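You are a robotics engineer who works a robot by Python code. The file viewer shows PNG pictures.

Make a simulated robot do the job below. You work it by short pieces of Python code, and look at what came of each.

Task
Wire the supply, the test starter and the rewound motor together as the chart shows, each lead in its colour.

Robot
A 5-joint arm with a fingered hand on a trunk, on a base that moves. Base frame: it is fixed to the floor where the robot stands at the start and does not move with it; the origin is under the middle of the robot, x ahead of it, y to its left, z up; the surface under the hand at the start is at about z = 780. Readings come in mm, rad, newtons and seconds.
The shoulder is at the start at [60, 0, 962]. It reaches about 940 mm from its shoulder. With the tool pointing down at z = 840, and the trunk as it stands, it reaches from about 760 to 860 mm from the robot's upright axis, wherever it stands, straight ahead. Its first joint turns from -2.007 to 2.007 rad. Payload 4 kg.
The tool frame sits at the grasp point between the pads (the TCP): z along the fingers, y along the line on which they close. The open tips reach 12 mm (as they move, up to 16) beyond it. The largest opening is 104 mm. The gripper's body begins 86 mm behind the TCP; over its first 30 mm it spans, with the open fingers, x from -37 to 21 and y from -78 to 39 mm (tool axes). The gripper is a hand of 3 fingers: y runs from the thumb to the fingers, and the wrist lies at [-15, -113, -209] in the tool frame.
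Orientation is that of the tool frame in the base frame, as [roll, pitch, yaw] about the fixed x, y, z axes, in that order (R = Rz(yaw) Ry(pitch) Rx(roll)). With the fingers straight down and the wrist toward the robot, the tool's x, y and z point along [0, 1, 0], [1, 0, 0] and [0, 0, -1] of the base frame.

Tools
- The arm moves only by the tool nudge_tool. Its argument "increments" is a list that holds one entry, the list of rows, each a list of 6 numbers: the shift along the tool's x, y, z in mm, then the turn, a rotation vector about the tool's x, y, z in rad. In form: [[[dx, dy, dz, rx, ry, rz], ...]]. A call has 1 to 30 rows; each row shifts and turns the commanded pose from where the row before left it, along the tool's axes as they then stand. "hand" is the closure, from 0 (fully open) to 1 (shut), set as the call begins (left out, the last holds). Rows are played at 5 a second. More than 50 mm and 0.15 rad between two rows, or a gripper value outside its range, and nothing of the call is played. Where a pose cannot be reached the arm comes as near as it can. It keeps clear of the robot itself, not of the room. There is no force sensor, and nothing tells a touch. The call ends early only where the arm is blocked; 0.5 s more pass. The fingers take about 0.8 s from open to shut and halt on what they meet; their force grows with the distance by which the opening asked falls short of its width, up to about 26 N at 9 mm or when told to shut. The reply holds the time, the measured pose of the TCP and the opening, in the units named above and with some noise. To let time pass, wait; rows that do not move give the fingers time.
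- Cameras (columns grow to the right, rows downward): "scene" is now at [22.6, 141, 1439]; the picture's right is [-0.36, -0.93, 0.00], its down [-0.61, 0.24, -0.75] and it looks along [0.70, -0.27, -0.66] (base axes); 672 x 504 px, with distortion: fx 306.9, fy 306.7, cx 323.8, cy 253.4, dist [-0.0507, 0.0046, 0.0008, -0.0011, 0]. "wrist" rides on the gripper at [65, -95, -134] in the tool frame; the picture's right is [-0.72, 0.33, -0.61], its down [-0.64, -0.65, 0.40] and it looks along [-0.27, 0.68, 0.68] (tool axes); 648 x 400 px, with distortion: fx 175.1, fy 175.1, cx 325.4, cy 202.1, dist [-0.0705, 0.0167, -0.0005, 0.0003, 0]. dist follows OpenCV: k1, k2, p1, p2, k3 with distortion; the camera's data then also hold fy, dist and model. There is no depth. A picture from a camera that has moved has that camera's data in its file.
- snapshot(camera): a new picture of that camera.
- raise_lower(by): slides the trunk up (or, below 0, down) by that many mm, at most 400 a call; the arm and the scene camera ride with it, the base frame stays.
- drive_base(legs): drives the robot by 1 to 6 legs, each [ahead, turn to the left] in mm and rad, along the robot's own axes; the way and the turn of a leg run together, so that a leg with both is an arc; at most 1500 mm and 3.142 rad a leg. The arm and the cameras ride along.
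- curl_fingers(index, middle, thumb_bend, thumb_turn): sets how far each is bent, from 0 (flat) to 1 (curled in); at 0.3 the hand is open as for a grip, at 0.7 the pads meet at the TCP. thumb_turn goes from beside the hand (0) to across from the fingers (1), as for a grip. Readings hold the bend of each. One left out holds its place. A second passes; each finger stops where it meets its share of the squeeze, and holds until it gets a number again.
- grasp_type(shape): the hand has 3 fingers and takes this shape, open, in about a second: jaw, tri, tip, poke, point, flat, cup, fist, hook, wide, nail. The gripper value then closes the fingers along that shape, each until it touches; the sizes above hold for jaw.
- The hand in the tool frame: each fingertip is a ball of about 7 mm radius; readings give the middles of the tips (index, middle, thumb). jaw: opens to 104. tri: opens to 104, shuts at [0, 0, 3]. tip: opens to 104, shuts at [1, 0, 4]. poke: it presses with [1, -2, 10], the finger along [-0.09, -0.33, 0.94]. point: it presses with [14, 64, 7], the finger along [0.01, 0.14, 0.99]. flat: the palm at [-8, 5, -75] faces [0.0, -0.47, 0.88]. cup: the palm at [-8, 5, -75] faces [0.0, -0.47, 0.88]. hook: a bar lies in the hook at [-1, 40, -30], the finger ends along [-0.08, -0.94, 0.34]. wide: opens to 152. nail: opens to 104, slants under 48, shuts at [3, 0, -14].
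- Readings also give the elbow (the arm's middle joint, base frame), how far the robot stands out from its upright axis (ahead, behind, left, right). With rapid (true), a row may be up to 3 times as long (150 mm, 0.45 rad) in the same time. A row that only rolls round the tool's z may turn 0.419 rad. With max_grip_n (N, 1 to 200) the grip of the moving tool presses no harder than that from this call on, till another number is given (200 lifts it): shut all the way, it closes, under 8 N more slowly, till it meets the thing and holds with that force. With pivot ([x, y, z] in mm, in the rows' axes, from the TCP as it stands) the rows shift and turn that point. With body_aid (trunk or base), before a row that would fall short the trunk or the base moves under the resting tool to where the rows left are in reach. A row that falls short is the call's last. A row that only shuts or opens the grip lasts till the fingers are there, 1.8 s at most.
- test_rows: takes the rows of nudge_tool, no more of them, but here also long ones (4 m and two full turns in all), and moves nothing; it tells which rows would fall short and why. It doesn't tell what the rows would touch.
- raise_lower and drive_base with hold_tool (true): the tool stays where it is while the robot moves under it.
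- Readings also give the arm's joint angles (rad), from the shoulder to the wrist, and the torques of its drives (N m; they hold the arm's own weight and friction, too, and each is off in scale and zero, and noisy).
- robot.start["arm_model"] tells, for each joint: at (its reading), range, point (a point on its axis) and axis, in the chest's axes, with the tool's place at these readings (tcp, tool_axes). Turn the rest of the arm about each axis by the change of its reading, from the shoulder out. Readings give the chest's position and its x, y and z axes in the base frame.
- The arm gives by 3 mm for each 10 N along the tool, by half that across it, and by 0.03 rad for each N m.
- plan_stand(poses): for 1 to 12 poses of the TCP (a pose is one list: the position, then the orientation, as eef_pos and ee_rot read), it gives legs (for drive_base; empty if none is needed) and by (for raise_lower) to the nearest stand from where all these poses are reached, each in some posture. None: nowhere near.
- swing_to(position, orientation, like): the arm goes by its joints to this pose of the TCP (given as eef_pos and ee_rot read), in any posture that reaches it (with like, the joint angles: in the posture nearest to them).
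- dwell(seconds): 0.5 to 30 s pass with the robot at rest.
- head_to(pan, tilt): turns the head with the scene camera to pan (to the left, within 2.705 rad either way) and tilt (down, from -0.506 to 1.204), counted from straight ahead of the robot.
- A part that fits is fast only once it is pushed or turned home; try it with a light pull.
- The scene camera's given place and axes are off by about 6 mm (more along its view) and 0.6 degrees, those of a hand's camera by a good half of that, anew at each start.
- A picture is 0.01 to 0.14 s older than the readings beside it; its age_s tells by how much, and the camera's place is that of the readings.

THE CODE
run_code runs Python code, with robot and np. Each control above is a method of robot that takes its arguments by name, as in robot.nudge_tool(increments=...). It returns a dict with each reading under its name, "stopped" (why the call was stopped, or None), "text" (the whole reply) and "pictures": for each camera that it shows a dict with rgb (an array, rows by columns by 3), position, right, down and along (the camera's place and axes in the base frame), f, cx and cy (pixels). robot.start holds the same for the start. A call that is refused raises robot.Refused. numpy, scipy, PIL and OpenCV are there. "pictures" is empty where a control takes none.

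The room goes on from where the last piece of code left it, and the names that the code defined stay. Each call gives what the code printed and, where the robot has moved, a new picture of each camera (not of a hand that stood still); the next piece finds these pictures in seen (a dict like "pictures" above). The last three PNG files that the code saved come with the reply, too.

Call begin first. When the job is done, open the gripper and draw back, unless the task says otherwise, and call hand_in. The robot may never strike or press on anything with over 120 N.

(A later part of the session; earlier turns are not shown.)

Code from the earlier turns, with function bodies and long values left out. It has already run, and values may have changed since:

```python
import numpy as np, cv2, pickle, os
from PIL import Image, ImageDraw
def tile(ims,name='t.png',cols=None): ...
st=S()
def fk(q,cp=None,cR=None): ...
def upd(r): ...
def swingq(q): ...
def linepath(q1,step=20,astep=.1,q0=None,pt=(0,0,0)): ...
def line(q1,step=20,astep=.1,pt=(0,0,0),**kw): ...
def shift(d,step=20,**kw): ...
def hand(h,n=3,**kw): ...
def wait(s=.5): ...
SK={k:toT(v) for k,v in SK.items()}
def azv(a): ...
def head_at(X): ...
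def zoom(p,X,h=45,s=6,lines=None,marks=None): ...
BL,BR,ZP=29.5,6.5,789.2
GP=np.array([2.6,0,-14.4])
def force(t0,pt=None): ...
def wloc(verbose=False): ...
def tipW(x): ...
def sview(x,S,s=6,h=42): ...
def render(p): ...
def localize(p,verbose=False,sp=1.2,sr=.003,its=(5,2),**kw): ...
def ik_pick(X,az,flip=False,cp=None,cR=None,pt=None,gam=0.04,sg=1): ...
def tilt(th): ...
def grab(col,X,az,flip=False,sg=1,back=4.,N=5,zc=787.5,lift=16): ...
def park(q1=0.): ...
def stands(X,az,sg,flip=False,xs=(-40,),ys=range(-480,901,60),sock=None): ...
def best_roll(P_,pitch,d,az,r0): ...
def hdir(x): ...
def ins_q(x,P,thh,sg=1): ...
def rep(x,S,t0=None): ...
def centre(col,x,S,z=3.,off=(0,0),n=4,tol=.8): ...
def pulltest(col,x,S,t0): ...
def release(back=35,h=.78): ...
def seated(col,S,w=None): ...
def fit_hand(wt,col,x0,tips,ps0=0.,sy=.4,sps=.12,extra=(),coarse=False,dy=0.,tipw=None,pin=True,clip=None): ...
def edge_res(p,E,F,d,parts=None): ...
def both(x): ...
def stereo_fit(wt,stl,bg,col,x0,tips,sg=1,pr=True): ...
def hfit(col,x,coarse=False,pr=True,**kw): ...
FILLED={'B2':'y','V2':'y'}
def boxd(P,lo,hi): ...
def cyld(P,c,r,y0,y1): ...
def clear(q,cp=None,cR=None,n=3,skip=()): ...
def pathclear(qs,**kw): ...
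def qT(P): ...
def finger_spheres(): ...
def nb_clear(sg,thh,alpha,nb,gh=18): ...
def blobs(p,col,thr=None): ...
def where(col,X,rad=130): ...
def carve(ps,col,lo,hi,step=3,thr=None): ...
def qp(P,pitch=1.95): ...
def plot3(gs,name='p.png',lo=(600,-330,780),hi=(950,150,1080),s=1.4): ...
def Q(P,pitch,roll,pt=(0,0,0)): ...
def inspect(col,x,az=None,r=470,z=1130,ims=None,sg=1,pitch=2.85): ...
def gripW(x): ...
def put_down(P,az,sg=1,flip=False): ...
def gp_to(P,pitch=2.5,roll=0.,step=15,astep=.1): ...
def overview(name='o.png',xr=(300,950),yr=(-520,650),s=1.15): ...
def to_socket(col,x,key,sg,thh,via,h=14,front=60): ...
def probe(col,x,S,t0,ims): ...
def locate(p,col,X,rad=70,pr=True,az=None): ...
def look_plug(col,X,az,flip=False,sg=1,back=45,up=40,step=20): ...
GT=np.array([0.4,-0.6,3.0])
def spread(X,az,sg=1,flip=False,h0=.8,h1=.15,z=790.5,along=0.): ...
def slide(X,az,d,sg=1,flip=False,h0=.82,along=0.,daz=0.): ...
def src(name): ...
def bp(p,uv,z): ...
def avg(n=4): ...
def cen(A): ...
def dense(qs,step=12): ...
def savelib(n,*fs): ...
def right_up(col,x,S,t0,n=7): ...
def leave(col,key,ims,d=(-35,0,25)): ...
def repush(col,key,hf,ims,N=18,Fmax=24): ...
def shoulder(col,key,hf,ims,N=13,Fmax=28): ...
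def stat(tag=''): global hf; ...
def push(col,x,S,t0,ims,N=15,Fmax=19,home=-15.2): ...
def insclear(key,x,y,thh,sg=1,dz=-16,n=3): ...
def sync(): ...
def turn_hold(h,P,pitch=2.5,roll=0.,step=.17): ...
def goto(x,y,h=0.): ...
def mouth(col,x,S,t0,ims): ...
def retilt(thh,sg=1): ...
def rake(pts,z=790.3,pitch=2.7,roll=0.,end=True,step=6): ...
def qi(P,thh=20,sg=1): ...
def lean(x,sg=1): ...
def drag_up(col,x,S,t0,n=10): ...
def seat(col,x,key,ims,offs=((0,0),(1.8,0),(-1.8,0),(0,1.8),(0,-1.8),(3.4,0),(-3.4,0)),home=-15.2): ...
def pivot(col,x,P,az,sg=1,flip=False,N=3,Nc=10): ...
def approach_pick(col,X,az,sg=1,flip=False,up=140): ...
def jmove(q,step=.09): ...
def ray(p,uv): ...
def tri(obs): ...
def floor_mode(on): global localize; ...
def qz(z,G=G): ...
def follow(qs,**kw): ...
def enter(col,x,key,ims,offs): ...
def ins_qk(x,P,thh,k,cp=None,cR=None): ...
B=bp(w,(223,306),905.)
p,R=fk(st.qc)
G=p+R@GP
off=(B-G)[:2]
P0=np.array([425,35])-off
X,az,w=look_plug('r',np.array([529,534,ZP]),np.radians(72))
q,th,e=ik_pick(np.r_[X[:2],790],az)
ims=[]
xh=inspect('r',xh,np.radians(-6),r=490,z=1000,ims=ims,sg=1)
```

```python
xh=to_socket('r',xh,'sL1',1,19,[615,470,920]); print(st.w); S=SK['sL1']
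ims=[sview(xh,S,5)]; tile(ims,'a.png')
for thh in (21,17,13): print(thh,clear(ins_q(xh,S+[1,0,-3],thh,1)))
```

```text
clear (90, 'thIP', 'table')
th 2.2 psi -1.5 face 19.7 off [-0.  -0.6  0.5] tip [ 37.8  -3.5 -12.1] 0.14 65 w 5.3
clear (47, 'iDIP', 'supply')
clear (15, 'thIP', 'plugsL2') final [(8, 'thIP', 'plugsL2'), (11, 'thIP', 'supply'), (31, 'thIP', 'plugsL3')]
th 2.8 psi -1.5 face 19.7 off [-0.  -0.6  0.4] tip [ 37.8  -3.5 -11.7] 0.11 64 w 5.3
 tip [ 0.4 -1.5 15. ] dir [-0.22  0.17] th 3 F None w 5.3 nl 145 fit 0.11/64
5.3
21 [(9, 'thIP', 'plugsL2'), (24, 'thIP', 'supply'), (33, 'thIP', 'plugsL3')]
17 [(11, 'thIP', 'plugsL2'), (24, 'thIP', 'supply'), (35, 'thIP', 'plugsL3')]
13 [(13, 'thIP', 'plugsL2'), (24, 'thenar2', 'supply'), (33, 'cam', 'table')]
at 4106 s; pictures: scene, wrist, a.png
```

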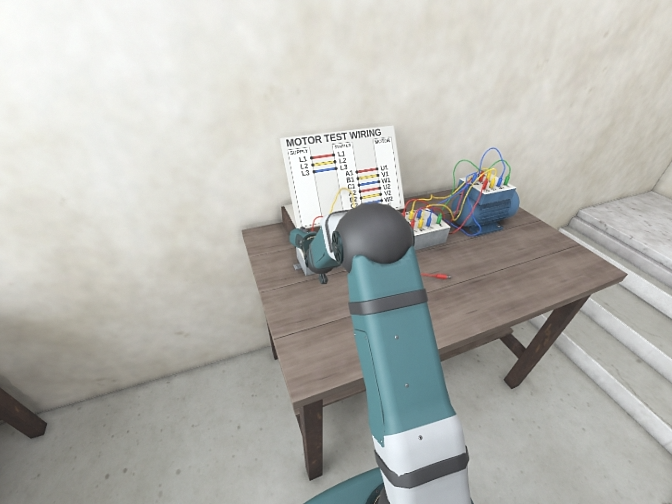

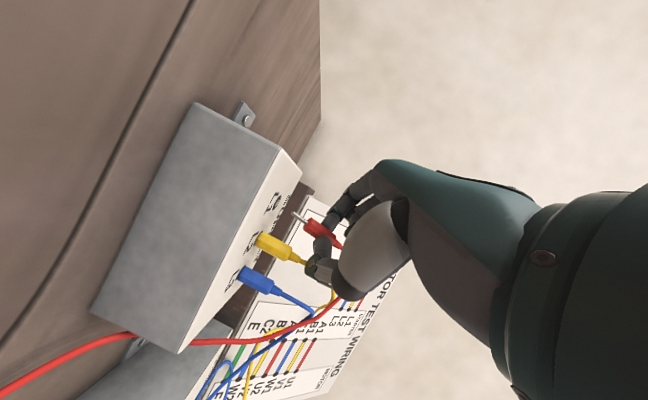

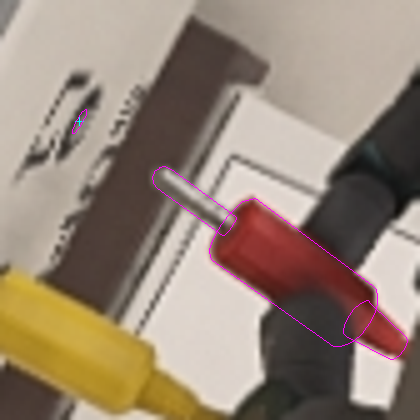

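```python
ims=[]; xh,inn=enter('r',xh,'sL1',ims,((.6,0),(-1.2,.4),(2.4,-.3))); print(inn); t0=st.t0
if inn:
    for i in range(3):
        T=tipW(xh)-S
        if T[2]<-5 or force(t0)[2]>6: break
        lat=(S-gripW(xh))[:2]; lat=lat*min(.6,2/max(np.linalg.norm(lat),1e-6)); shift([lat[0],lat[1],-1.0]); xh=hfit('r',xh,pr=False); T=rep(xh,S,t0)
    if T[2]<-3.6:
        for thh in (23,27):
            retilt(thh); xh=hfit('r',xh,pr=False); rep(xh,S,t0)
ims.append(sview(xh,S,4)); tile(ims,'a.png')
```

```text
tip [ 1.7 -0.6  4.1] dir [-0.2   0.16] th 4 F None w 5.9 nl 120 fit 0.11/62
 tip [ 1.  -0.4  4. ] dir [-0.2   0.16] th 4 F None w 5.9 nl 115 fit 0.11/62
 tip [ 2.3 -0.8  1.6] dir [-0.16  0.12] th 8 F [ 0.5 -0.2  0. ] w 5.4 nl 127 fit 0.15/64
 tip [ 2.7 -1.5  2.6] dir [-0.16  0.12] th 7 F [ 0.9 -0.2 -0.1] w 5.3 nl 104 fit 0.16/48
 tip [ 3.2 -1.1  2.8] dir [-0.17  0.13] th 7 F [-0.7  0.   2.4] w 5.3 nl 120 fit 0.15/49
 tip [ 2.9 -1.1  1.7] dir [-0.17  0.12] th 7 F [-0.4  0.1  5. ] w 5.3 nl 120 fit 0.14/47
 tip [ 2.9 -1.3 -0.6] dir [-0.1   0.06] th 13 F [ 2.1 -0.3  4.4] w 5.3 nl 109 fit 0.17/61
 tip [ 3.6 -1.5 -0.9] dir [-0.05  0.01] th 17 F [ 3.3 -0.2  4.9] w 5.3 nl 105 fit 0.19/61
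not in with (0.6, 0)
 tip [-1.   0.4  4.2] dir [-0.23  0.18] th 2 F None w 5.3 nl 120 fit 0.11/66
 tip [-1.   0.8  2.3] dir [-0.23  0.19] th 2 F [-0.6  0.3  0.3] w 5.3 nl 116 fit 0.11/66
 tip [-1.   1.1  1.4] dir [-0.23  0.19] th 2 F [-0.3  0.1  0.3] w 5.3 nl 121 fit 0.14/66
 tip [-0.6  0.7  0.3] dir [-0.23  0.18] th 2 F [-1.2 -0.2  2.3] w 5.3 nl 105 fit 0.16/66
 tip [-0.7  1.3  1.3] dir [-0.25  0.21] th 0 F [ 0.7 -0.7  4.1] w 5.5 nl 115 fit 0.15/64
 tip [-0.8  1.   0.4] dir [-0.19  0.15] th 5 F [ 2.5 -0.9  5.2] w 5.4 nl 102 fit 0.09/61
 tip [-1.4  1.2  0.5] dir [-0.14  0.1 ] th 9 F [ 2.7 -0.4  5.1] w 5.4 nl 108 fit 0.14/62
 tip [-1.6  1.3  0.4] dir [-0.1   0.06] th 13 F [ 2.9 -0.4  4.7] w 5.4 nl 110 fit 0.13/61
 tip [-7.6  7.3  1. ] dir [-0.21  0.17] th 3 F [-0.8 -0.6  2.7] w 5.4 nl 116 fit 0.15/64
tip slid off
 tip [-6.9  6.7  0.4] dir [-0.21  0.17] th 3 F [-1.7 -0.3  5.7] w 5.4 nl 101 fit 0.14/62
not in with (-1.2, 0.4)
 tip [ 3.1 -0.7  4.5] dir [-0.21  0.17] th 3 F None w 5.4 nl 137 fit 0.14/64
 tip [ 2.3 -0.5  2.9] dir [-0.21  0.17] th 3 F None w 5.4 nl 116 fit 0.13/65
 tip [1.5 0.3 1.5] dir [-0.22  0.18] th 3 F [ 0.1 -0.2  0.1] w 5.4 nl 111 fit 0.10/65
 tip [ 2.2 -0.7 -0.3] dir [-0.21  0.17] th 3 F [-0.7 -0.4  0.3] w 5.4 nl 108 fit 0.15/64
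 tip [ 2.  -0.2 -1. ] dir [-0.22  0.18] th 3 F [ 0.2 -0.3  0.2] w 5.4 nl 111 fit 0.15/64
 tip [ 2.7 -0.7 -2. ] dir [-0.21  0.17] th 4 F [-0.4 -0.4  2.1] w 5.4 nl 106 fit 0.12/63
 tip [ 2.5 -0.5 -2.1] dir [-0.2   0.17] th 4 F [-0.9 -0.5  4.6] w 5.4 nl 106 fit 0.17/61
 tip [ 3.3 -0.8 -2.1] dir [-0.14  0.11] th 9 F [ 1.5 -1.1  3.2] w 5.4 nl 105 fit 0.13/61
 tip [ 2.7 -1.  -2.4] dir [-0.12  0.09] th 10 F [ 1.2 -1.   4.2] w 5.4 nl 98 fit 0.14/61
 tip [ 2.9 -1.  -2.7] dir [-0.04  0.01] th 17 F [ 1.5 -1.1  2.7] w 5.4 nl 102 fit 0.17/62
 tip [ 2.8 -0.3 -2.6] dir [-0.05  0.02] th 16 F [-0.5 -0.3  5.4] w 5.4 nl 106 fit 0.15/61
True
 tip [ 0.7 -0.2 -5. ] dir [-0.05  0.02] th 16 F [ 2.2 -0.2  4.5] w 5.4 nl 100 fit 0.15/62
 tip [ 0.5 -0.1 -6. ] dir [-0.07  0.03] th 19 F [ 0.8 -0.6  2. ] w 5.1 nl 120 fit 0.20/64
 tip [-0.5 -0.1 -6.6] dir [-0.08  0.04] th 22 F [-0.2 -0.6  2.1] w 5.1 nl 135 fit 0.31/64
at 4140 s; pictures: scene, wrist, a.png
```

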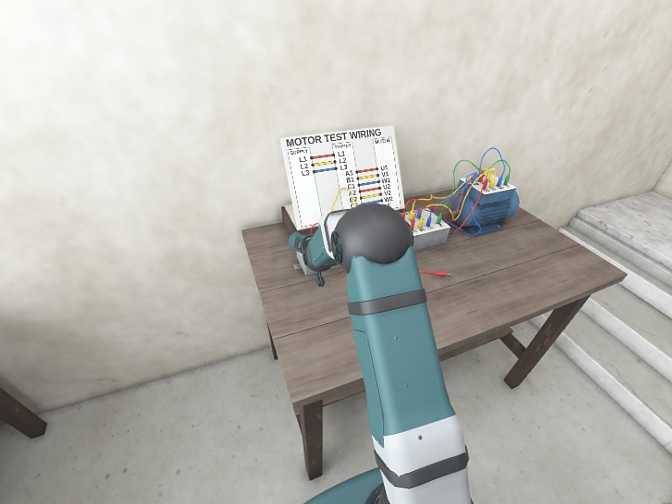

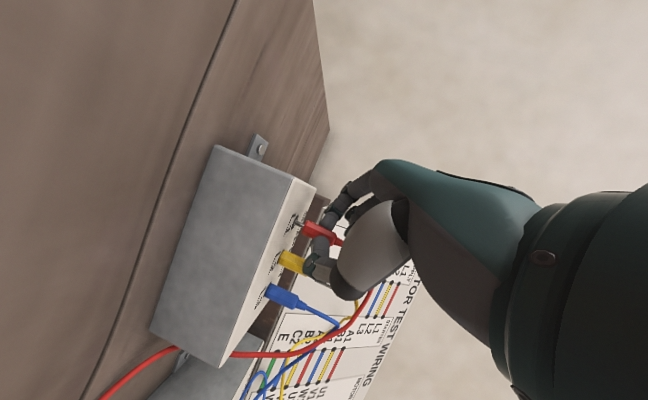

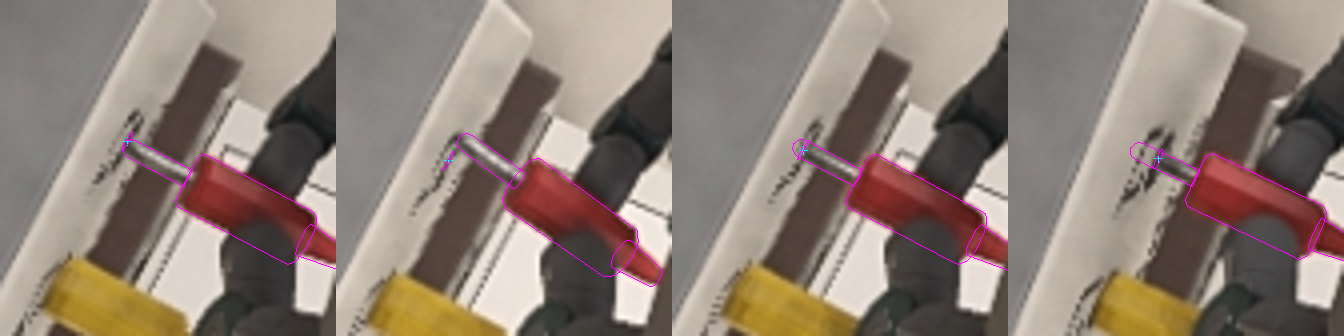

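```python
ims=[]; shift([-.8,.5,0]); xh,ok=push('r',xh,S,t0,ims,home=-14.4); print(ok)
if ok: print('holds',pulltest('r',xh,S,t0))
tile(ims,'a.png')
```

```text
tip [ 4.5 -1.6 -7.9] dir [ 0.03 -0.07] th 31 F [-1.3 -1.2  2.9] w 4.3 nl 141 fit 0.31/62
 tip [ 4.1 -0.7 -7.9] dir [ 0.03 -0.06] th 30 F [ 3.6 -1.1  8.8] w 4.2 nl 134 fit 0.22/68
 tip [ 1.  -0.4 -8.7] dir [-0.01 -0.03] th 28 F [-2.5 -1.2  3.4] w 4.2 nl 132 fit 0.39/59
 tip [-1.   0.1 -9.6] dir [-0.04  0.  ] th 25 F [-0.2 -0.5  4.8] w 4.2 nl 119 fit 0.20/57
 tip [ 0.   0.2 -9.6] dir [-0.03 -0.  ] th 26 F [-2.9 -1.   7.9] w 4.2 nl 129 fit 0.23/57
 tip [ -0.8   0.2 -10.4] dir [-0.04  0.  ] th 25 F [-1.5  0.   8.9] w 4.2 nl 121 fit 0.19/57
 tip [ -1.2   0.6 -11. ] dir [-0.04  0.  ] th 25 F [-0.6  0.4 11.3] w 4.3 nl 117 fit 0.24/55
 tip [ -0.8  -0.1 -15. ] dir [-0.03 -0.  ] th 26 F [-0.8 -0.2  9.2] w 5.0 nl 107 fit 0.18/57
 tip [ -0.8  -0.4 -15.4] dir [-0.04  0.  ] th 25 F [-1.3 -2.4 12.9] w 4.7 nl 104 fit 0.17/53
True
 tip [ -2.4   0.6 -15.2] dir [-0.08  0.04] th 22 F [ 0.6  1.6 -4.6] w 4.8 nl 117 fit 0.15/60
holds True
at 4149 s; pictures: scene, wrist, a.png
```

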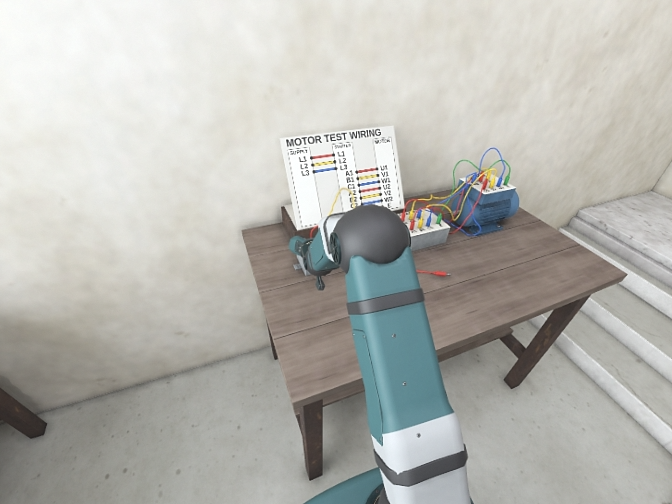

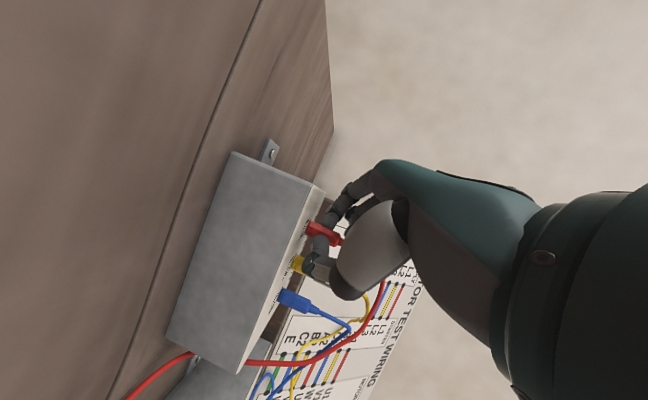

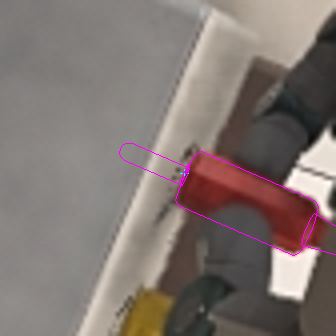

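```python
ims=[]; leave('r','sL1',ims,d=(-25,12,22)); tile(ims,'a.png')
gp_to([520,500,1050],2.4,-.3,20); park(0.4); goto(30,260,0); park(1.4); head_at([520,200,790]); wait(); overview('o.png',(300,850),(-300,600),1.4);
```

```text
seat 0.8
base [ 32.674 258.909   0.003]
at 4174 s; pictures: scene, wrist, a.png, o.png
```

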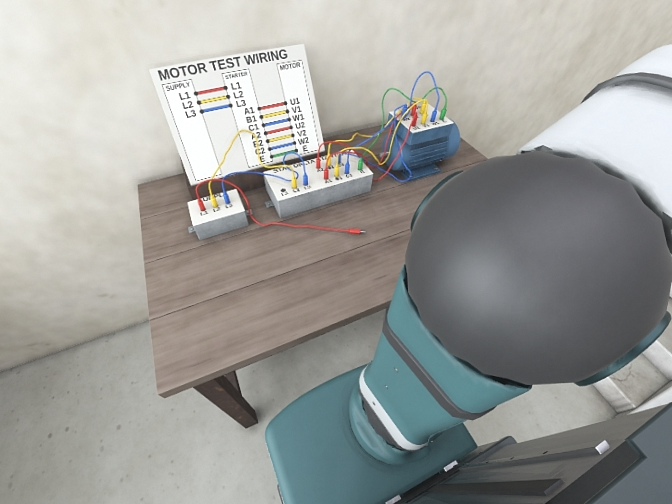

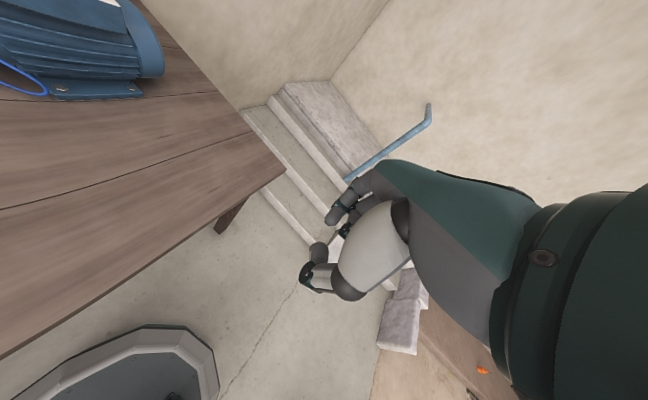

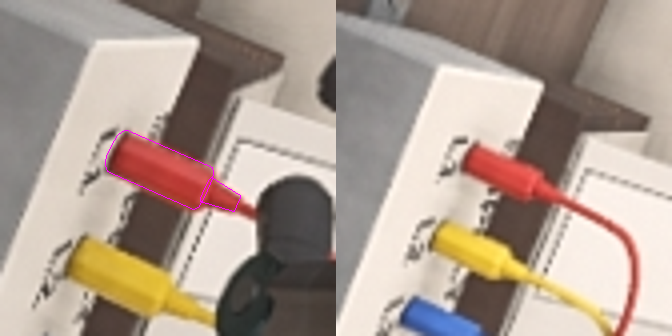

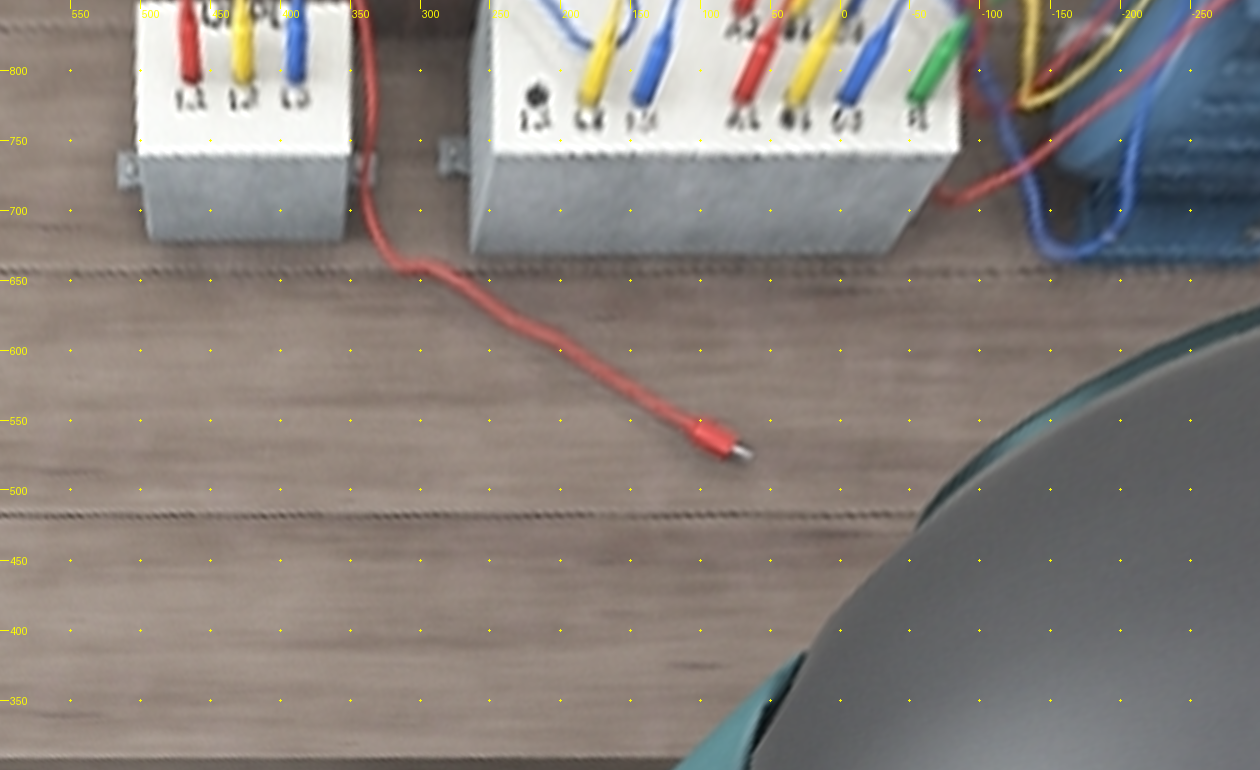

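```python
X,az,e=locate(st.sc,'r',[535,90,ZP],25,az=np.radians(-117))
for P,a in ((X,az),(np.array([485,135,790.]),np.radians(-125)),(np.array([470,150,790.]),np.radians(-125))):
    q,th,e=ik_pick(np.r_[P[:2],790],a,True); q1,th1,e1=ik_pick(P-azv(a)*45+[0,0,40],a,True); q2,th2,e2=ik_pick(np.r_[P[:2],790],a,False,sg=-1,pt=GT,gam=.02)
    print(P.round(),q.round(2),np.degrees(th).round(),round(e,1),round(e1,1),clear(q,skip=('table',)),'| fwd',round(tilt(th2)),round(e2,1))
print(insclear('tL1',st.base[0],st.base[1],25))
```

```text
plug [535.4  93. ] -119.5 rms 0.069 others []
[535.  93. 789.] [ 0.31  0.91  1.27  1.67 -2.88] 9.0 0.0 0.0 [(35, 'w1', 'plugB1'), (37, 'w1', 'plugA1'), (39, 'flange', 'starter')] | fwd -5 0.0
[485. 135. 790.] [ 0.24  0.79  1.53  1.57 -2.67] 18.0 0.0 0.0 [(57, 'wrist', 'plugA1'), (61, 'wrist', 'plugtL3'), (61, 'w1', 'starter')] | fwd -11 0.0
[470. 150. 790.] [ 0.21  0.76  1.6   1.54 -2.63] 19.0 0.0 0.0 [(63, 'wrist', 'plugtL3'), (68, 'w1', 'starter'), (69, 'wrist', 'plugA1')] | fwd -11 6.1
(0, 0, [(12, 'iDIP', 'starter'), (15, 'thIP', 'plugtL2'), (36, 'thIP', 'plugtL3')])
at 4174 s; pictures: none, as the robot has not moved
```

```python
park(0.3); X,az=approach_pick('r',X,az,-1,False,140); print('offset',(st.p-fk(st.qc)[0]).round(1))
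X,az=slide(X,az,np.array([484,135])-X[:2],sg=-1,daz=np.radians(-130)-az)
gp_to([500,150,960],2.6,0.,20); gp_to([480,160,1020],2.85,-.9,25); gp_to([470,160,960],3.5,-2.0,25)
q,th,e=ik_pick(X-azv(az)*45+[0,0,80],az,True); print(q.round(2),np.degrees(th),e,pathclear(linepath(q),skip=('table',)))
assert e<1; line(q,15); st.ps=None
X,az,w=look_plug('r',X,az,True,1); print('offset',(st.p-fk(st.qc)[0]).round(1))
q,th,e=ik_pick(np.r_[X[:2],790],az,True); print(np.degrees(th),e,clear(q,skip=('table',)))
```

```text
plug [536.6  91.9] -119.8 rms 0.053 others []
offset [ 1.1  0.9 -0.7]
slide: down [ 1.  -0.6 -1.2] w 17.1
 grip 7.0 5.6
[ 0.14  0.8   1.32  1.86 -2.42] 29.37131361711847 0.0002645366499562425 (75, 'w2', 'plugtL2')
plug [486.  135.7] -128.0 rms 0.068 others []
offset [0.4 0.6 0.7]
21.066741505155512 0.00024740881930595415 [(49, 'wrist', 'plugA1'), (53, 'wrist', 'plugtL3'), (54, 'w1', 'starter')]
at 4212 s; pictures: scene, wrist
```

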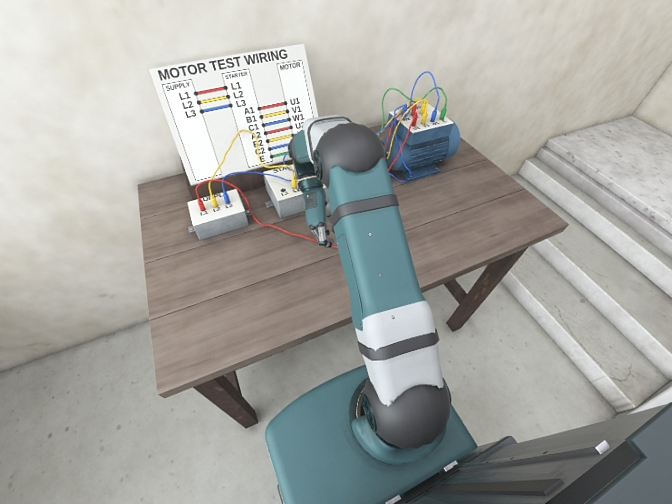

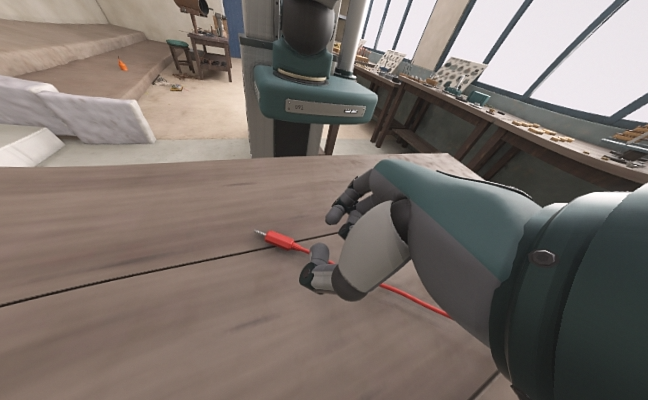

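```python
xh=grab('r',X,az,True,1)
assert xh is not None
hand(1.0,2,max_grip_n=10); shift([0,5,60],12); ims=[]
gp_to([490,160,930],3.5,-2.0,15); gp_to([515,170,1000],2.85,-.9,15)
xh=inspect('r',xh,np.radians(-8),r=460,z=1030,ims=ims,sg=1); print(st.w); tile(ims,'a.png')
```

```text
tilt 22 at [ 0.3  1.8 -1.2] F [ 0.5 -0.5  3. ] None
th 24.2 psi -0.0 face 20.7 off [-0.1 -1.   0.2] tip [36.4 -2.6  1.4] 0.17 66 w 6.6
stereo th 22.9 psi -0.8 face 20.5 off [-0.5 -0.7  1.1] tip [36.7 -2.4  1.7] res 24.1 183
 landmarks 428 170 roll -0.1
7.0
at 4234 s; pictures: scene, wrist, a.png
```

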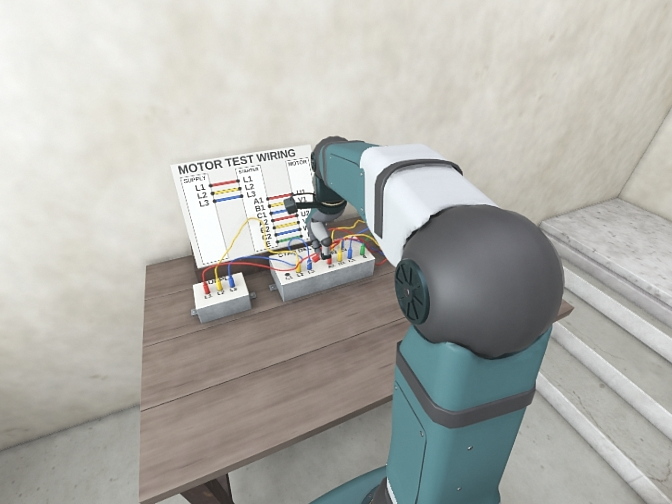

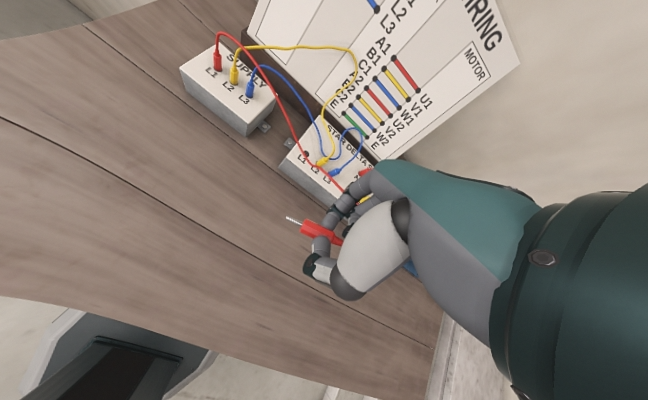

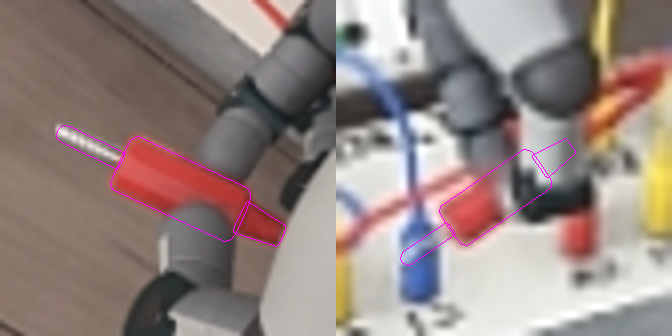

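```python
S=SK['tL1']
gp_to([580,135,1080],2.5,0.,15)
q=ins_q(xh,[580,135,1045],21,1); print(q.round(2),pathclear(linepath(q,12,.08,pt=GP)))
line(q,12,.08,pt=GP); wait(); xh=hfit('r',xh); ims=[]
for P in ([660,215,990],[690,243,910]):
    q=ins_q(xh,P,26,1); print(pathclear(linepath(q,12,.08,pt=GP))); line(q,12,.08,pt=GP); wait(); xh=hfit('r',xh); ims.append(Image.fromarray(st.wraw['rgb']))
tile(ims,'a.png')
```

```text
[ 0.2  -0.21  2.28 -0.21 -1.34] (90, 'thIP', 'table')
th 23.8 psi -0.8 face 20.7 off [-0.5 -0.7  1.1] tip [36.3 -2.4  1.9] 0.23 67 w 7.0
(90, 'thIP', 'table')
th 22.3 psi -0.8 face 20.9 off [-0.4 -0.7  1. ] tip [36.9 -2.4  1. ] 0.2 68 w 7.0
(64, 'thIP', 'plugtL2')
th 22.4 psi -0.8 face 20.6 off [-0.5 -0.7  1.1] tip [36.6 -2.4  1.1] 0.18 68 w 7.0
at 4248 s; pictures: scene, wrist, a.png
```

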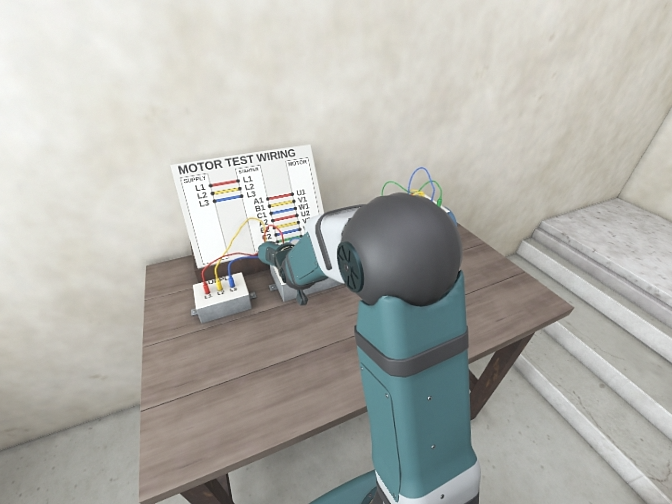

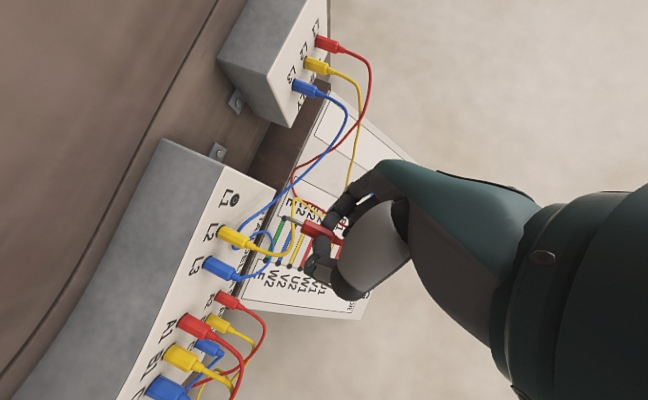

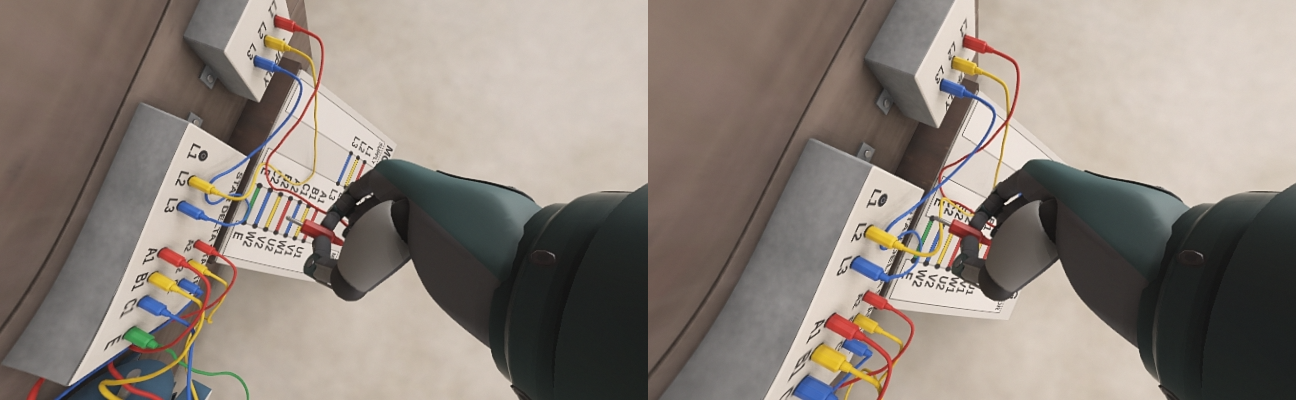

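```python
q=ins_q(xh,[672,243,870],24,1); print(pathclear(linepath(q,8,.08,pt=GP))); line(q,8,.08,pt=GP)
line(ins_q(xh,S+[0,0,13],24,1),6,.08,pt=GP); wait(); xh=hfit('r',xh); rep(xh,S); tile([sview(xh,S,5),zoom(st.wl,S+[0,0,30],60,4)],'a.png')
```

```text
(50, 'iDIP', 'starter')
th 23.9 psi -0.8 face 20.5 off [-0.4 -0.7  1. ] tip [35.7 -2.4  2.3] 0.2 67 w 7.0
 tip [ 2.6 -0.7 14.3] dir [-0.01 -0.01] th 24 F None w 7.0 nl 114 fit 0.20/67
at 4252 s; pictures: scene, wrist, a.png
```

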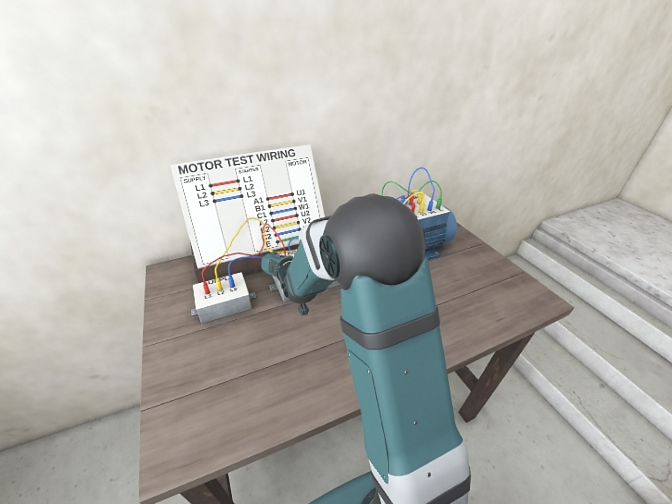

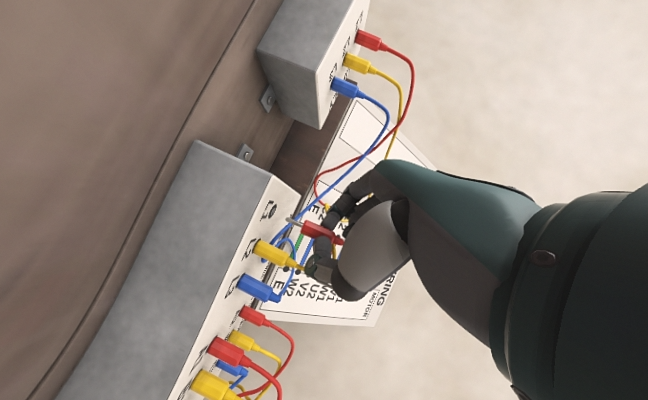

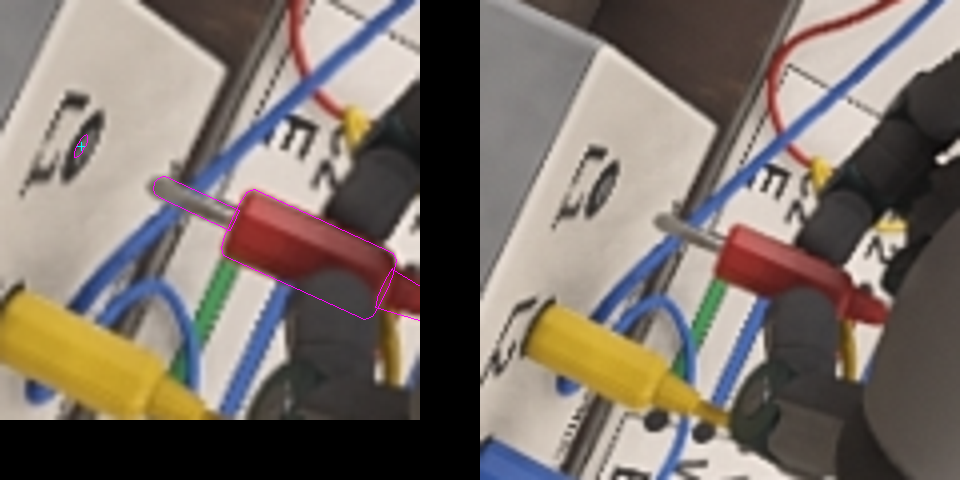

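```python
ims=[]
xh,ok=seat('r',xh,'tL1',ims,offs=((.8,-.3),(-1,0),(2.6,-.3),(0,1.8)),home=-14.8); print(ok,st.w); tile(ims,'a.png')
```

```text
tip [ 0.6 -0.4  4.4] dir [ 0.   -0.02] th 25 F None w 7.0 nl 99 fit 0.26/66
 tip [ 0.6 -0.1  3.6] dir [-0.   -0.01] th 25 F [-0.5  0.   0.5] w 7.0 nl 97 fit 0.27/65
 tip [ 0.9 -0.6  0.9] dir [ 0.01 -0.02] th 25 F [-0.4  0.1  0.6] w 7.0 nl 96 fit 0.26/67
 tip [ 1.3 -0.5  0.4] dir [ 0.02 -0.03] th 26 F [-0.3  0.3  2.5] w 7.0 nl 93 fit 0.24/65
 tip [ 1.3 -0.3  0.2] dir [ 0.03 -0.04] th 27 F [1.2 0.1 3.8] w 6.3 nl 95 fit 0.26/65
 tip [ 1.4 -0.2  0.5] dir [ 0.04 -0.05] th 28 F [-0.5  0.1  6.9] w 6.4 nl 99 fit 0.28/63
not in with (0.8, -0.3)
 tip [-0.8 -0.2  4.3] dir [-0.04  0.02] th 22 F None w 6.3 nl 83 fit 0.17/66
 tip [-0.7 -0.3  3. ] dir [-0.04  0.02] th 22 F [-0.6 -0.2  0.7] w 6.3 nl 91 fit 0.17/64
 tip [-0.8  0.3  1.5] dir [-0.04  0.02] th 22 F [-0.5  0.1  0.6] w 6.3 nl 88 fit 0.20/65
 tip [-0.8  0.2  0.4] dir [-0.04  0.02] th 22 F [-0.1 -0.3  0.7] w 6.3 nl 95 fit 0.21/64
 tip [-0.1  0.1  0. ] dir [-0.02  0.  ] th 24 F [0.4 0.  3.1] w 6.2 nl 88 fit 0.27/64
 tip [0.4 0.1 0.3] dir [ 0.   -0.01] th 25 F [-1.3 -0.4  6.1] w 6.2 nl 95 fit 0.26/65
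not in with (-1, 0)
 tip [ 2.  -0.5  3.6] dir [-0.01 -0.01] th 24 F None w 5.8 nl 89 fit 0.21/65
 tip [ 2.  -0.1  2.6] dir [-0.   -0.02] th 25 F [-1.3  0.8  1.1] w 5.8 nl 90 fit 0.20/65
 tip [ 2.3 -0.1  0.3] dir [ 0.   -0.02] th 25 F [-0.6  0.8  1.1] w 5.8 nl 93 fit 0.21/65
 tip [ 2.5 -0.3  0.1] dir [ 0.02 -0.03] th 26 F [-2.4  0.8  3.9] w 5.9 nl 97 fit 0.20/65
 tip [ 2.5 -0.  -2.8] dir [ 0.   -0.02] th 25 F [-1.1  0.5  1.4] w 6.1 nl 79 fit 0.27/63
 tip [ 2.4  0.3 -3.5] dir [-0.01 -0.01] th 24 F [-0.   0.9  1.8] w 6.0 nl 79 fit 0.23/63
 tip [ 1.5  0.1 -5.8] dir [-0.01 -0.  ] th 24 F [-0.9  1.4  3.3] w 6.0 nl 75 fit 0.16/62
 tip [ 2.1  0.1 -4.7] dir [ 0.01 -0.03] th 26 F [-2.1  0.5  3.3] w 4.8 nl 91 fit 0.18/58
 tip [ 0.9 -0.1 -6.6] dir [ 0.03 -0.03] th 27 F [-0.2  0.6  5.6] w 5.6 nl 81 fit 0.20/61
 tip [ 1.1 -0.4 -8.4] dir [ 0.03 -0.03] th 27 F [0.9 0.1 4. ] w 5.0 nl 75 fit 0.18/62
 tip [ 1.   0.1 -9. ] dir [ 0.01 -0.02] th 25 F [-1.   0.1  7.7] w 5.0 nl 72 fit 0.15/60
 tip [ 1.6 -0.  -9.1] dir [ 0.02 -0.03] th 26 F [2.2 1.  9. ] w 5.1 nl 76 fit 0.11/60
 tip [ 2.3 -0.  -9.7] dir [ 0.03 -0.04] th 27 F [ 0.4 -0.5 11.7] w 5.1 nl 71 fit 0.16/57
 tip [  1.7  -0.  -11.2] dir [ 0.01 -0.02] th 25 F [ 0.2 -0.2 13.4] w 5.1 nl 72 fit 0.20/55
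 tip [  1.8  -0.3 -15.9] dir [ 0.01 -0.02] th 25 F [1.3 0.6 9.8] w 5.0 nl 60 fit 0.15/58
 tip [  5.   -0.8 -15.9] dir [ 0.06 -0.05] th 28 F [ 3.4 -3.  15.8] w 4.3 nl 57 fit 0.18/57
 tip [  1.2   0.  -15.6] dir [-0.03  0.  ] th 23 F [ 4.4  1.  -2.9] w 4.4 nl 63 fit 0.16/57
holds True
True 4.4
at 4275 s; pictures: scene, wrist, a.png
```

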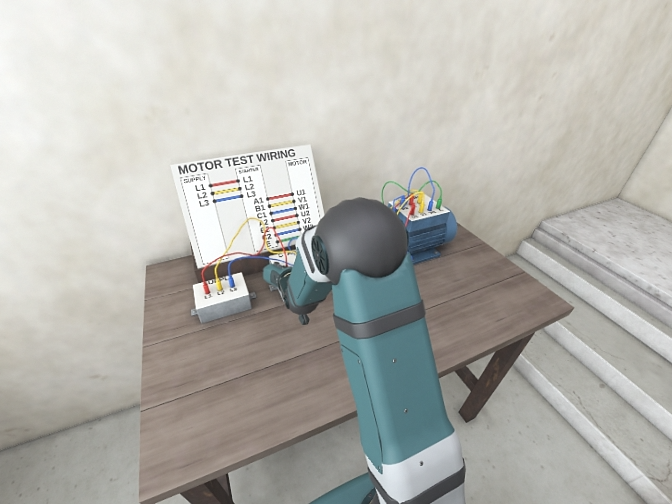

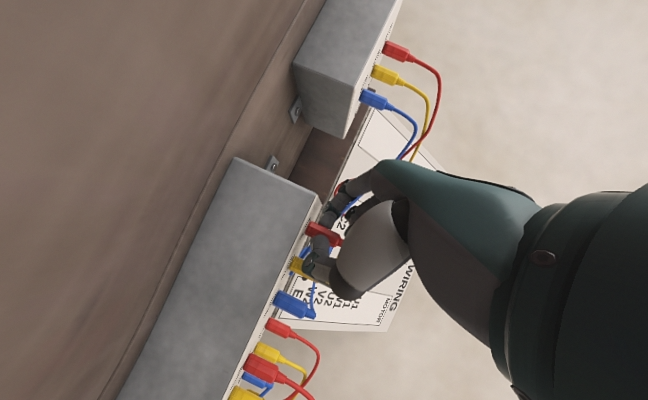

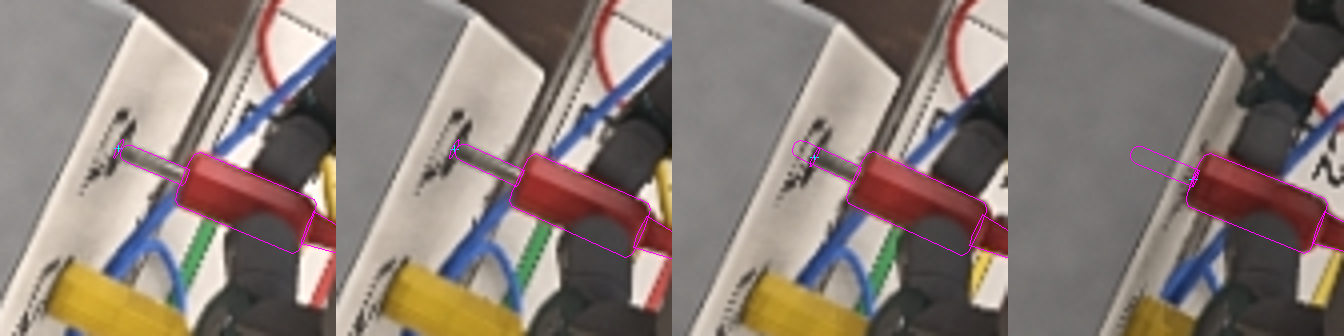

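```python
ims=[]; release(); st.ps=None; shift([-25,10,14],8); wait(); dz,im=seated('r',S); print('seat',dz); FILLED['tL1']='r'
shift([-45,10,10],12); wait(); w=wloc(); tile([im,zoom(w,S+[0,0,40],70,4)],'a.png'); print(len(FILLED),FILLED); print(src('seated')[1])
```

```text
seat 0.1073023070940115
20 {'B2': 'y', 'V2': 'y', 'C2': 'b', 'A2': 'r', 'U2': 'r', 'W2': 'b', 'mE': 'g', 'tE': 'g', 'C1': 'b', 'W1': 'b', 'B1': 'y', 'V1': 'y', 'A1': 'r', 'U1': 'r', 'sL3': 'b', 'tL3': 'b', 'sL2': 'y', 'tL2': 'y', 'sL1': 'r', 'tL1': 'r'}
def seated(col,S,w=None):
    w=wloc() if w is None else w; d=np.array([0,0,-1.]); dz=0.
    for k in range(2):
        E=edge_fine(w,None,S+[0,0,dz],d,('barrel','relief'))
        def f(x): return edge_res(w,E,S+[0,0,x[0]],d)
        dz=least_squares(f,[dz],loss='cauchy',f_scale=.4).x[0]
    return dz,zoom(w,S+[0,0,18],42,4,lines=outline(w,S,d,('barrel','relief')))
at 4281 s; pictures: scene, wrist, a.png
```

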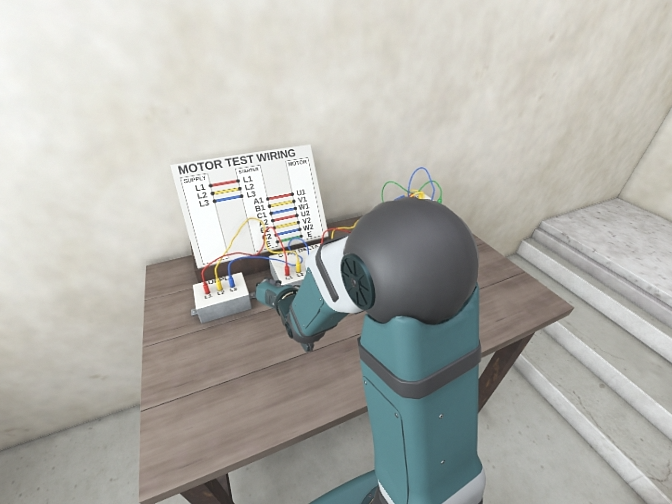

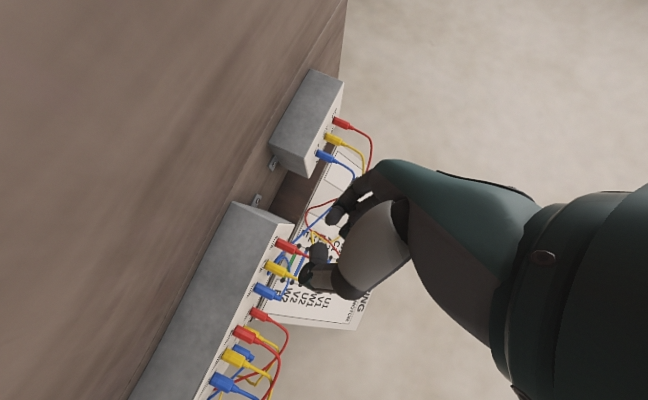

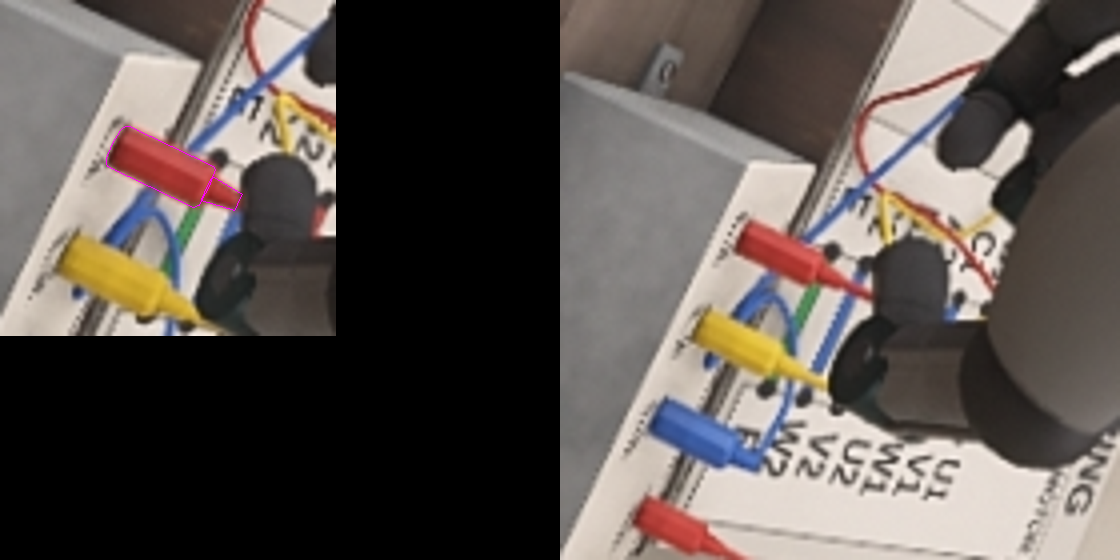

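```python
res={}
def survey(P,keys,thh=24):
    q=ins_q(xh,P,thh,1); c=pathclear(linepath(q,15,.08,pt=GP)); assert c[0]>25,c
    line(q,15,.08,pt=GP); wait(1); w=wloc(); out=[]
    for k in keys:
        dz,im=seated(FILLED[k],SK[k],w); res.setdefault(k,[]).append(round(float(dz),1)); ImageDraw.Draw(im).text((4,4),'%s %.1f'%(k,dz),fill=(0,0,0)); out.append(im)
    print(P,st.nl,{k:res[k][-1] for k in keys}); return out,w
ims=[]; shift([-20,0,15],12)
o,w=survey([610,330,900],[]); o,w=survey([655,440,880],['sL1','sL2','sL3']); ims+=o
o,w=survey([610,330,900],[]); o,w=survey([625,215,895],['tL1','tL2','tL3']); ims+=o
o,w=survey([615,110,905],['A1','A2']); ims+=o
o,w=survey([615,30,905],['B1','C1','tE','B2','C2']); ims+=o
tile(ims,'a.png',cols=5)
```

```text
[610, 330, 900] 132 {}
[655, 440, 880] 158 {'sL1': 0.2, 'sL2': -0.1, 'sL3': 0.2}
[610, 330, 900] 139 {}
[625, 215, 895] 52 {'tL1': -0.2, 'tL2': -0.2, 'tL3': -0.2}
[615, 110, 905] 126 {'A1': -1.1, 'A2': -0.8}
[615, 30, 905] 234 {'B1': -1.3, 'C1': -1.3, 'tE': -1.0, 'B2': -1.6, 'C2': -0.9}
at 4300 s; pictures: scene, wrist, a.png
```

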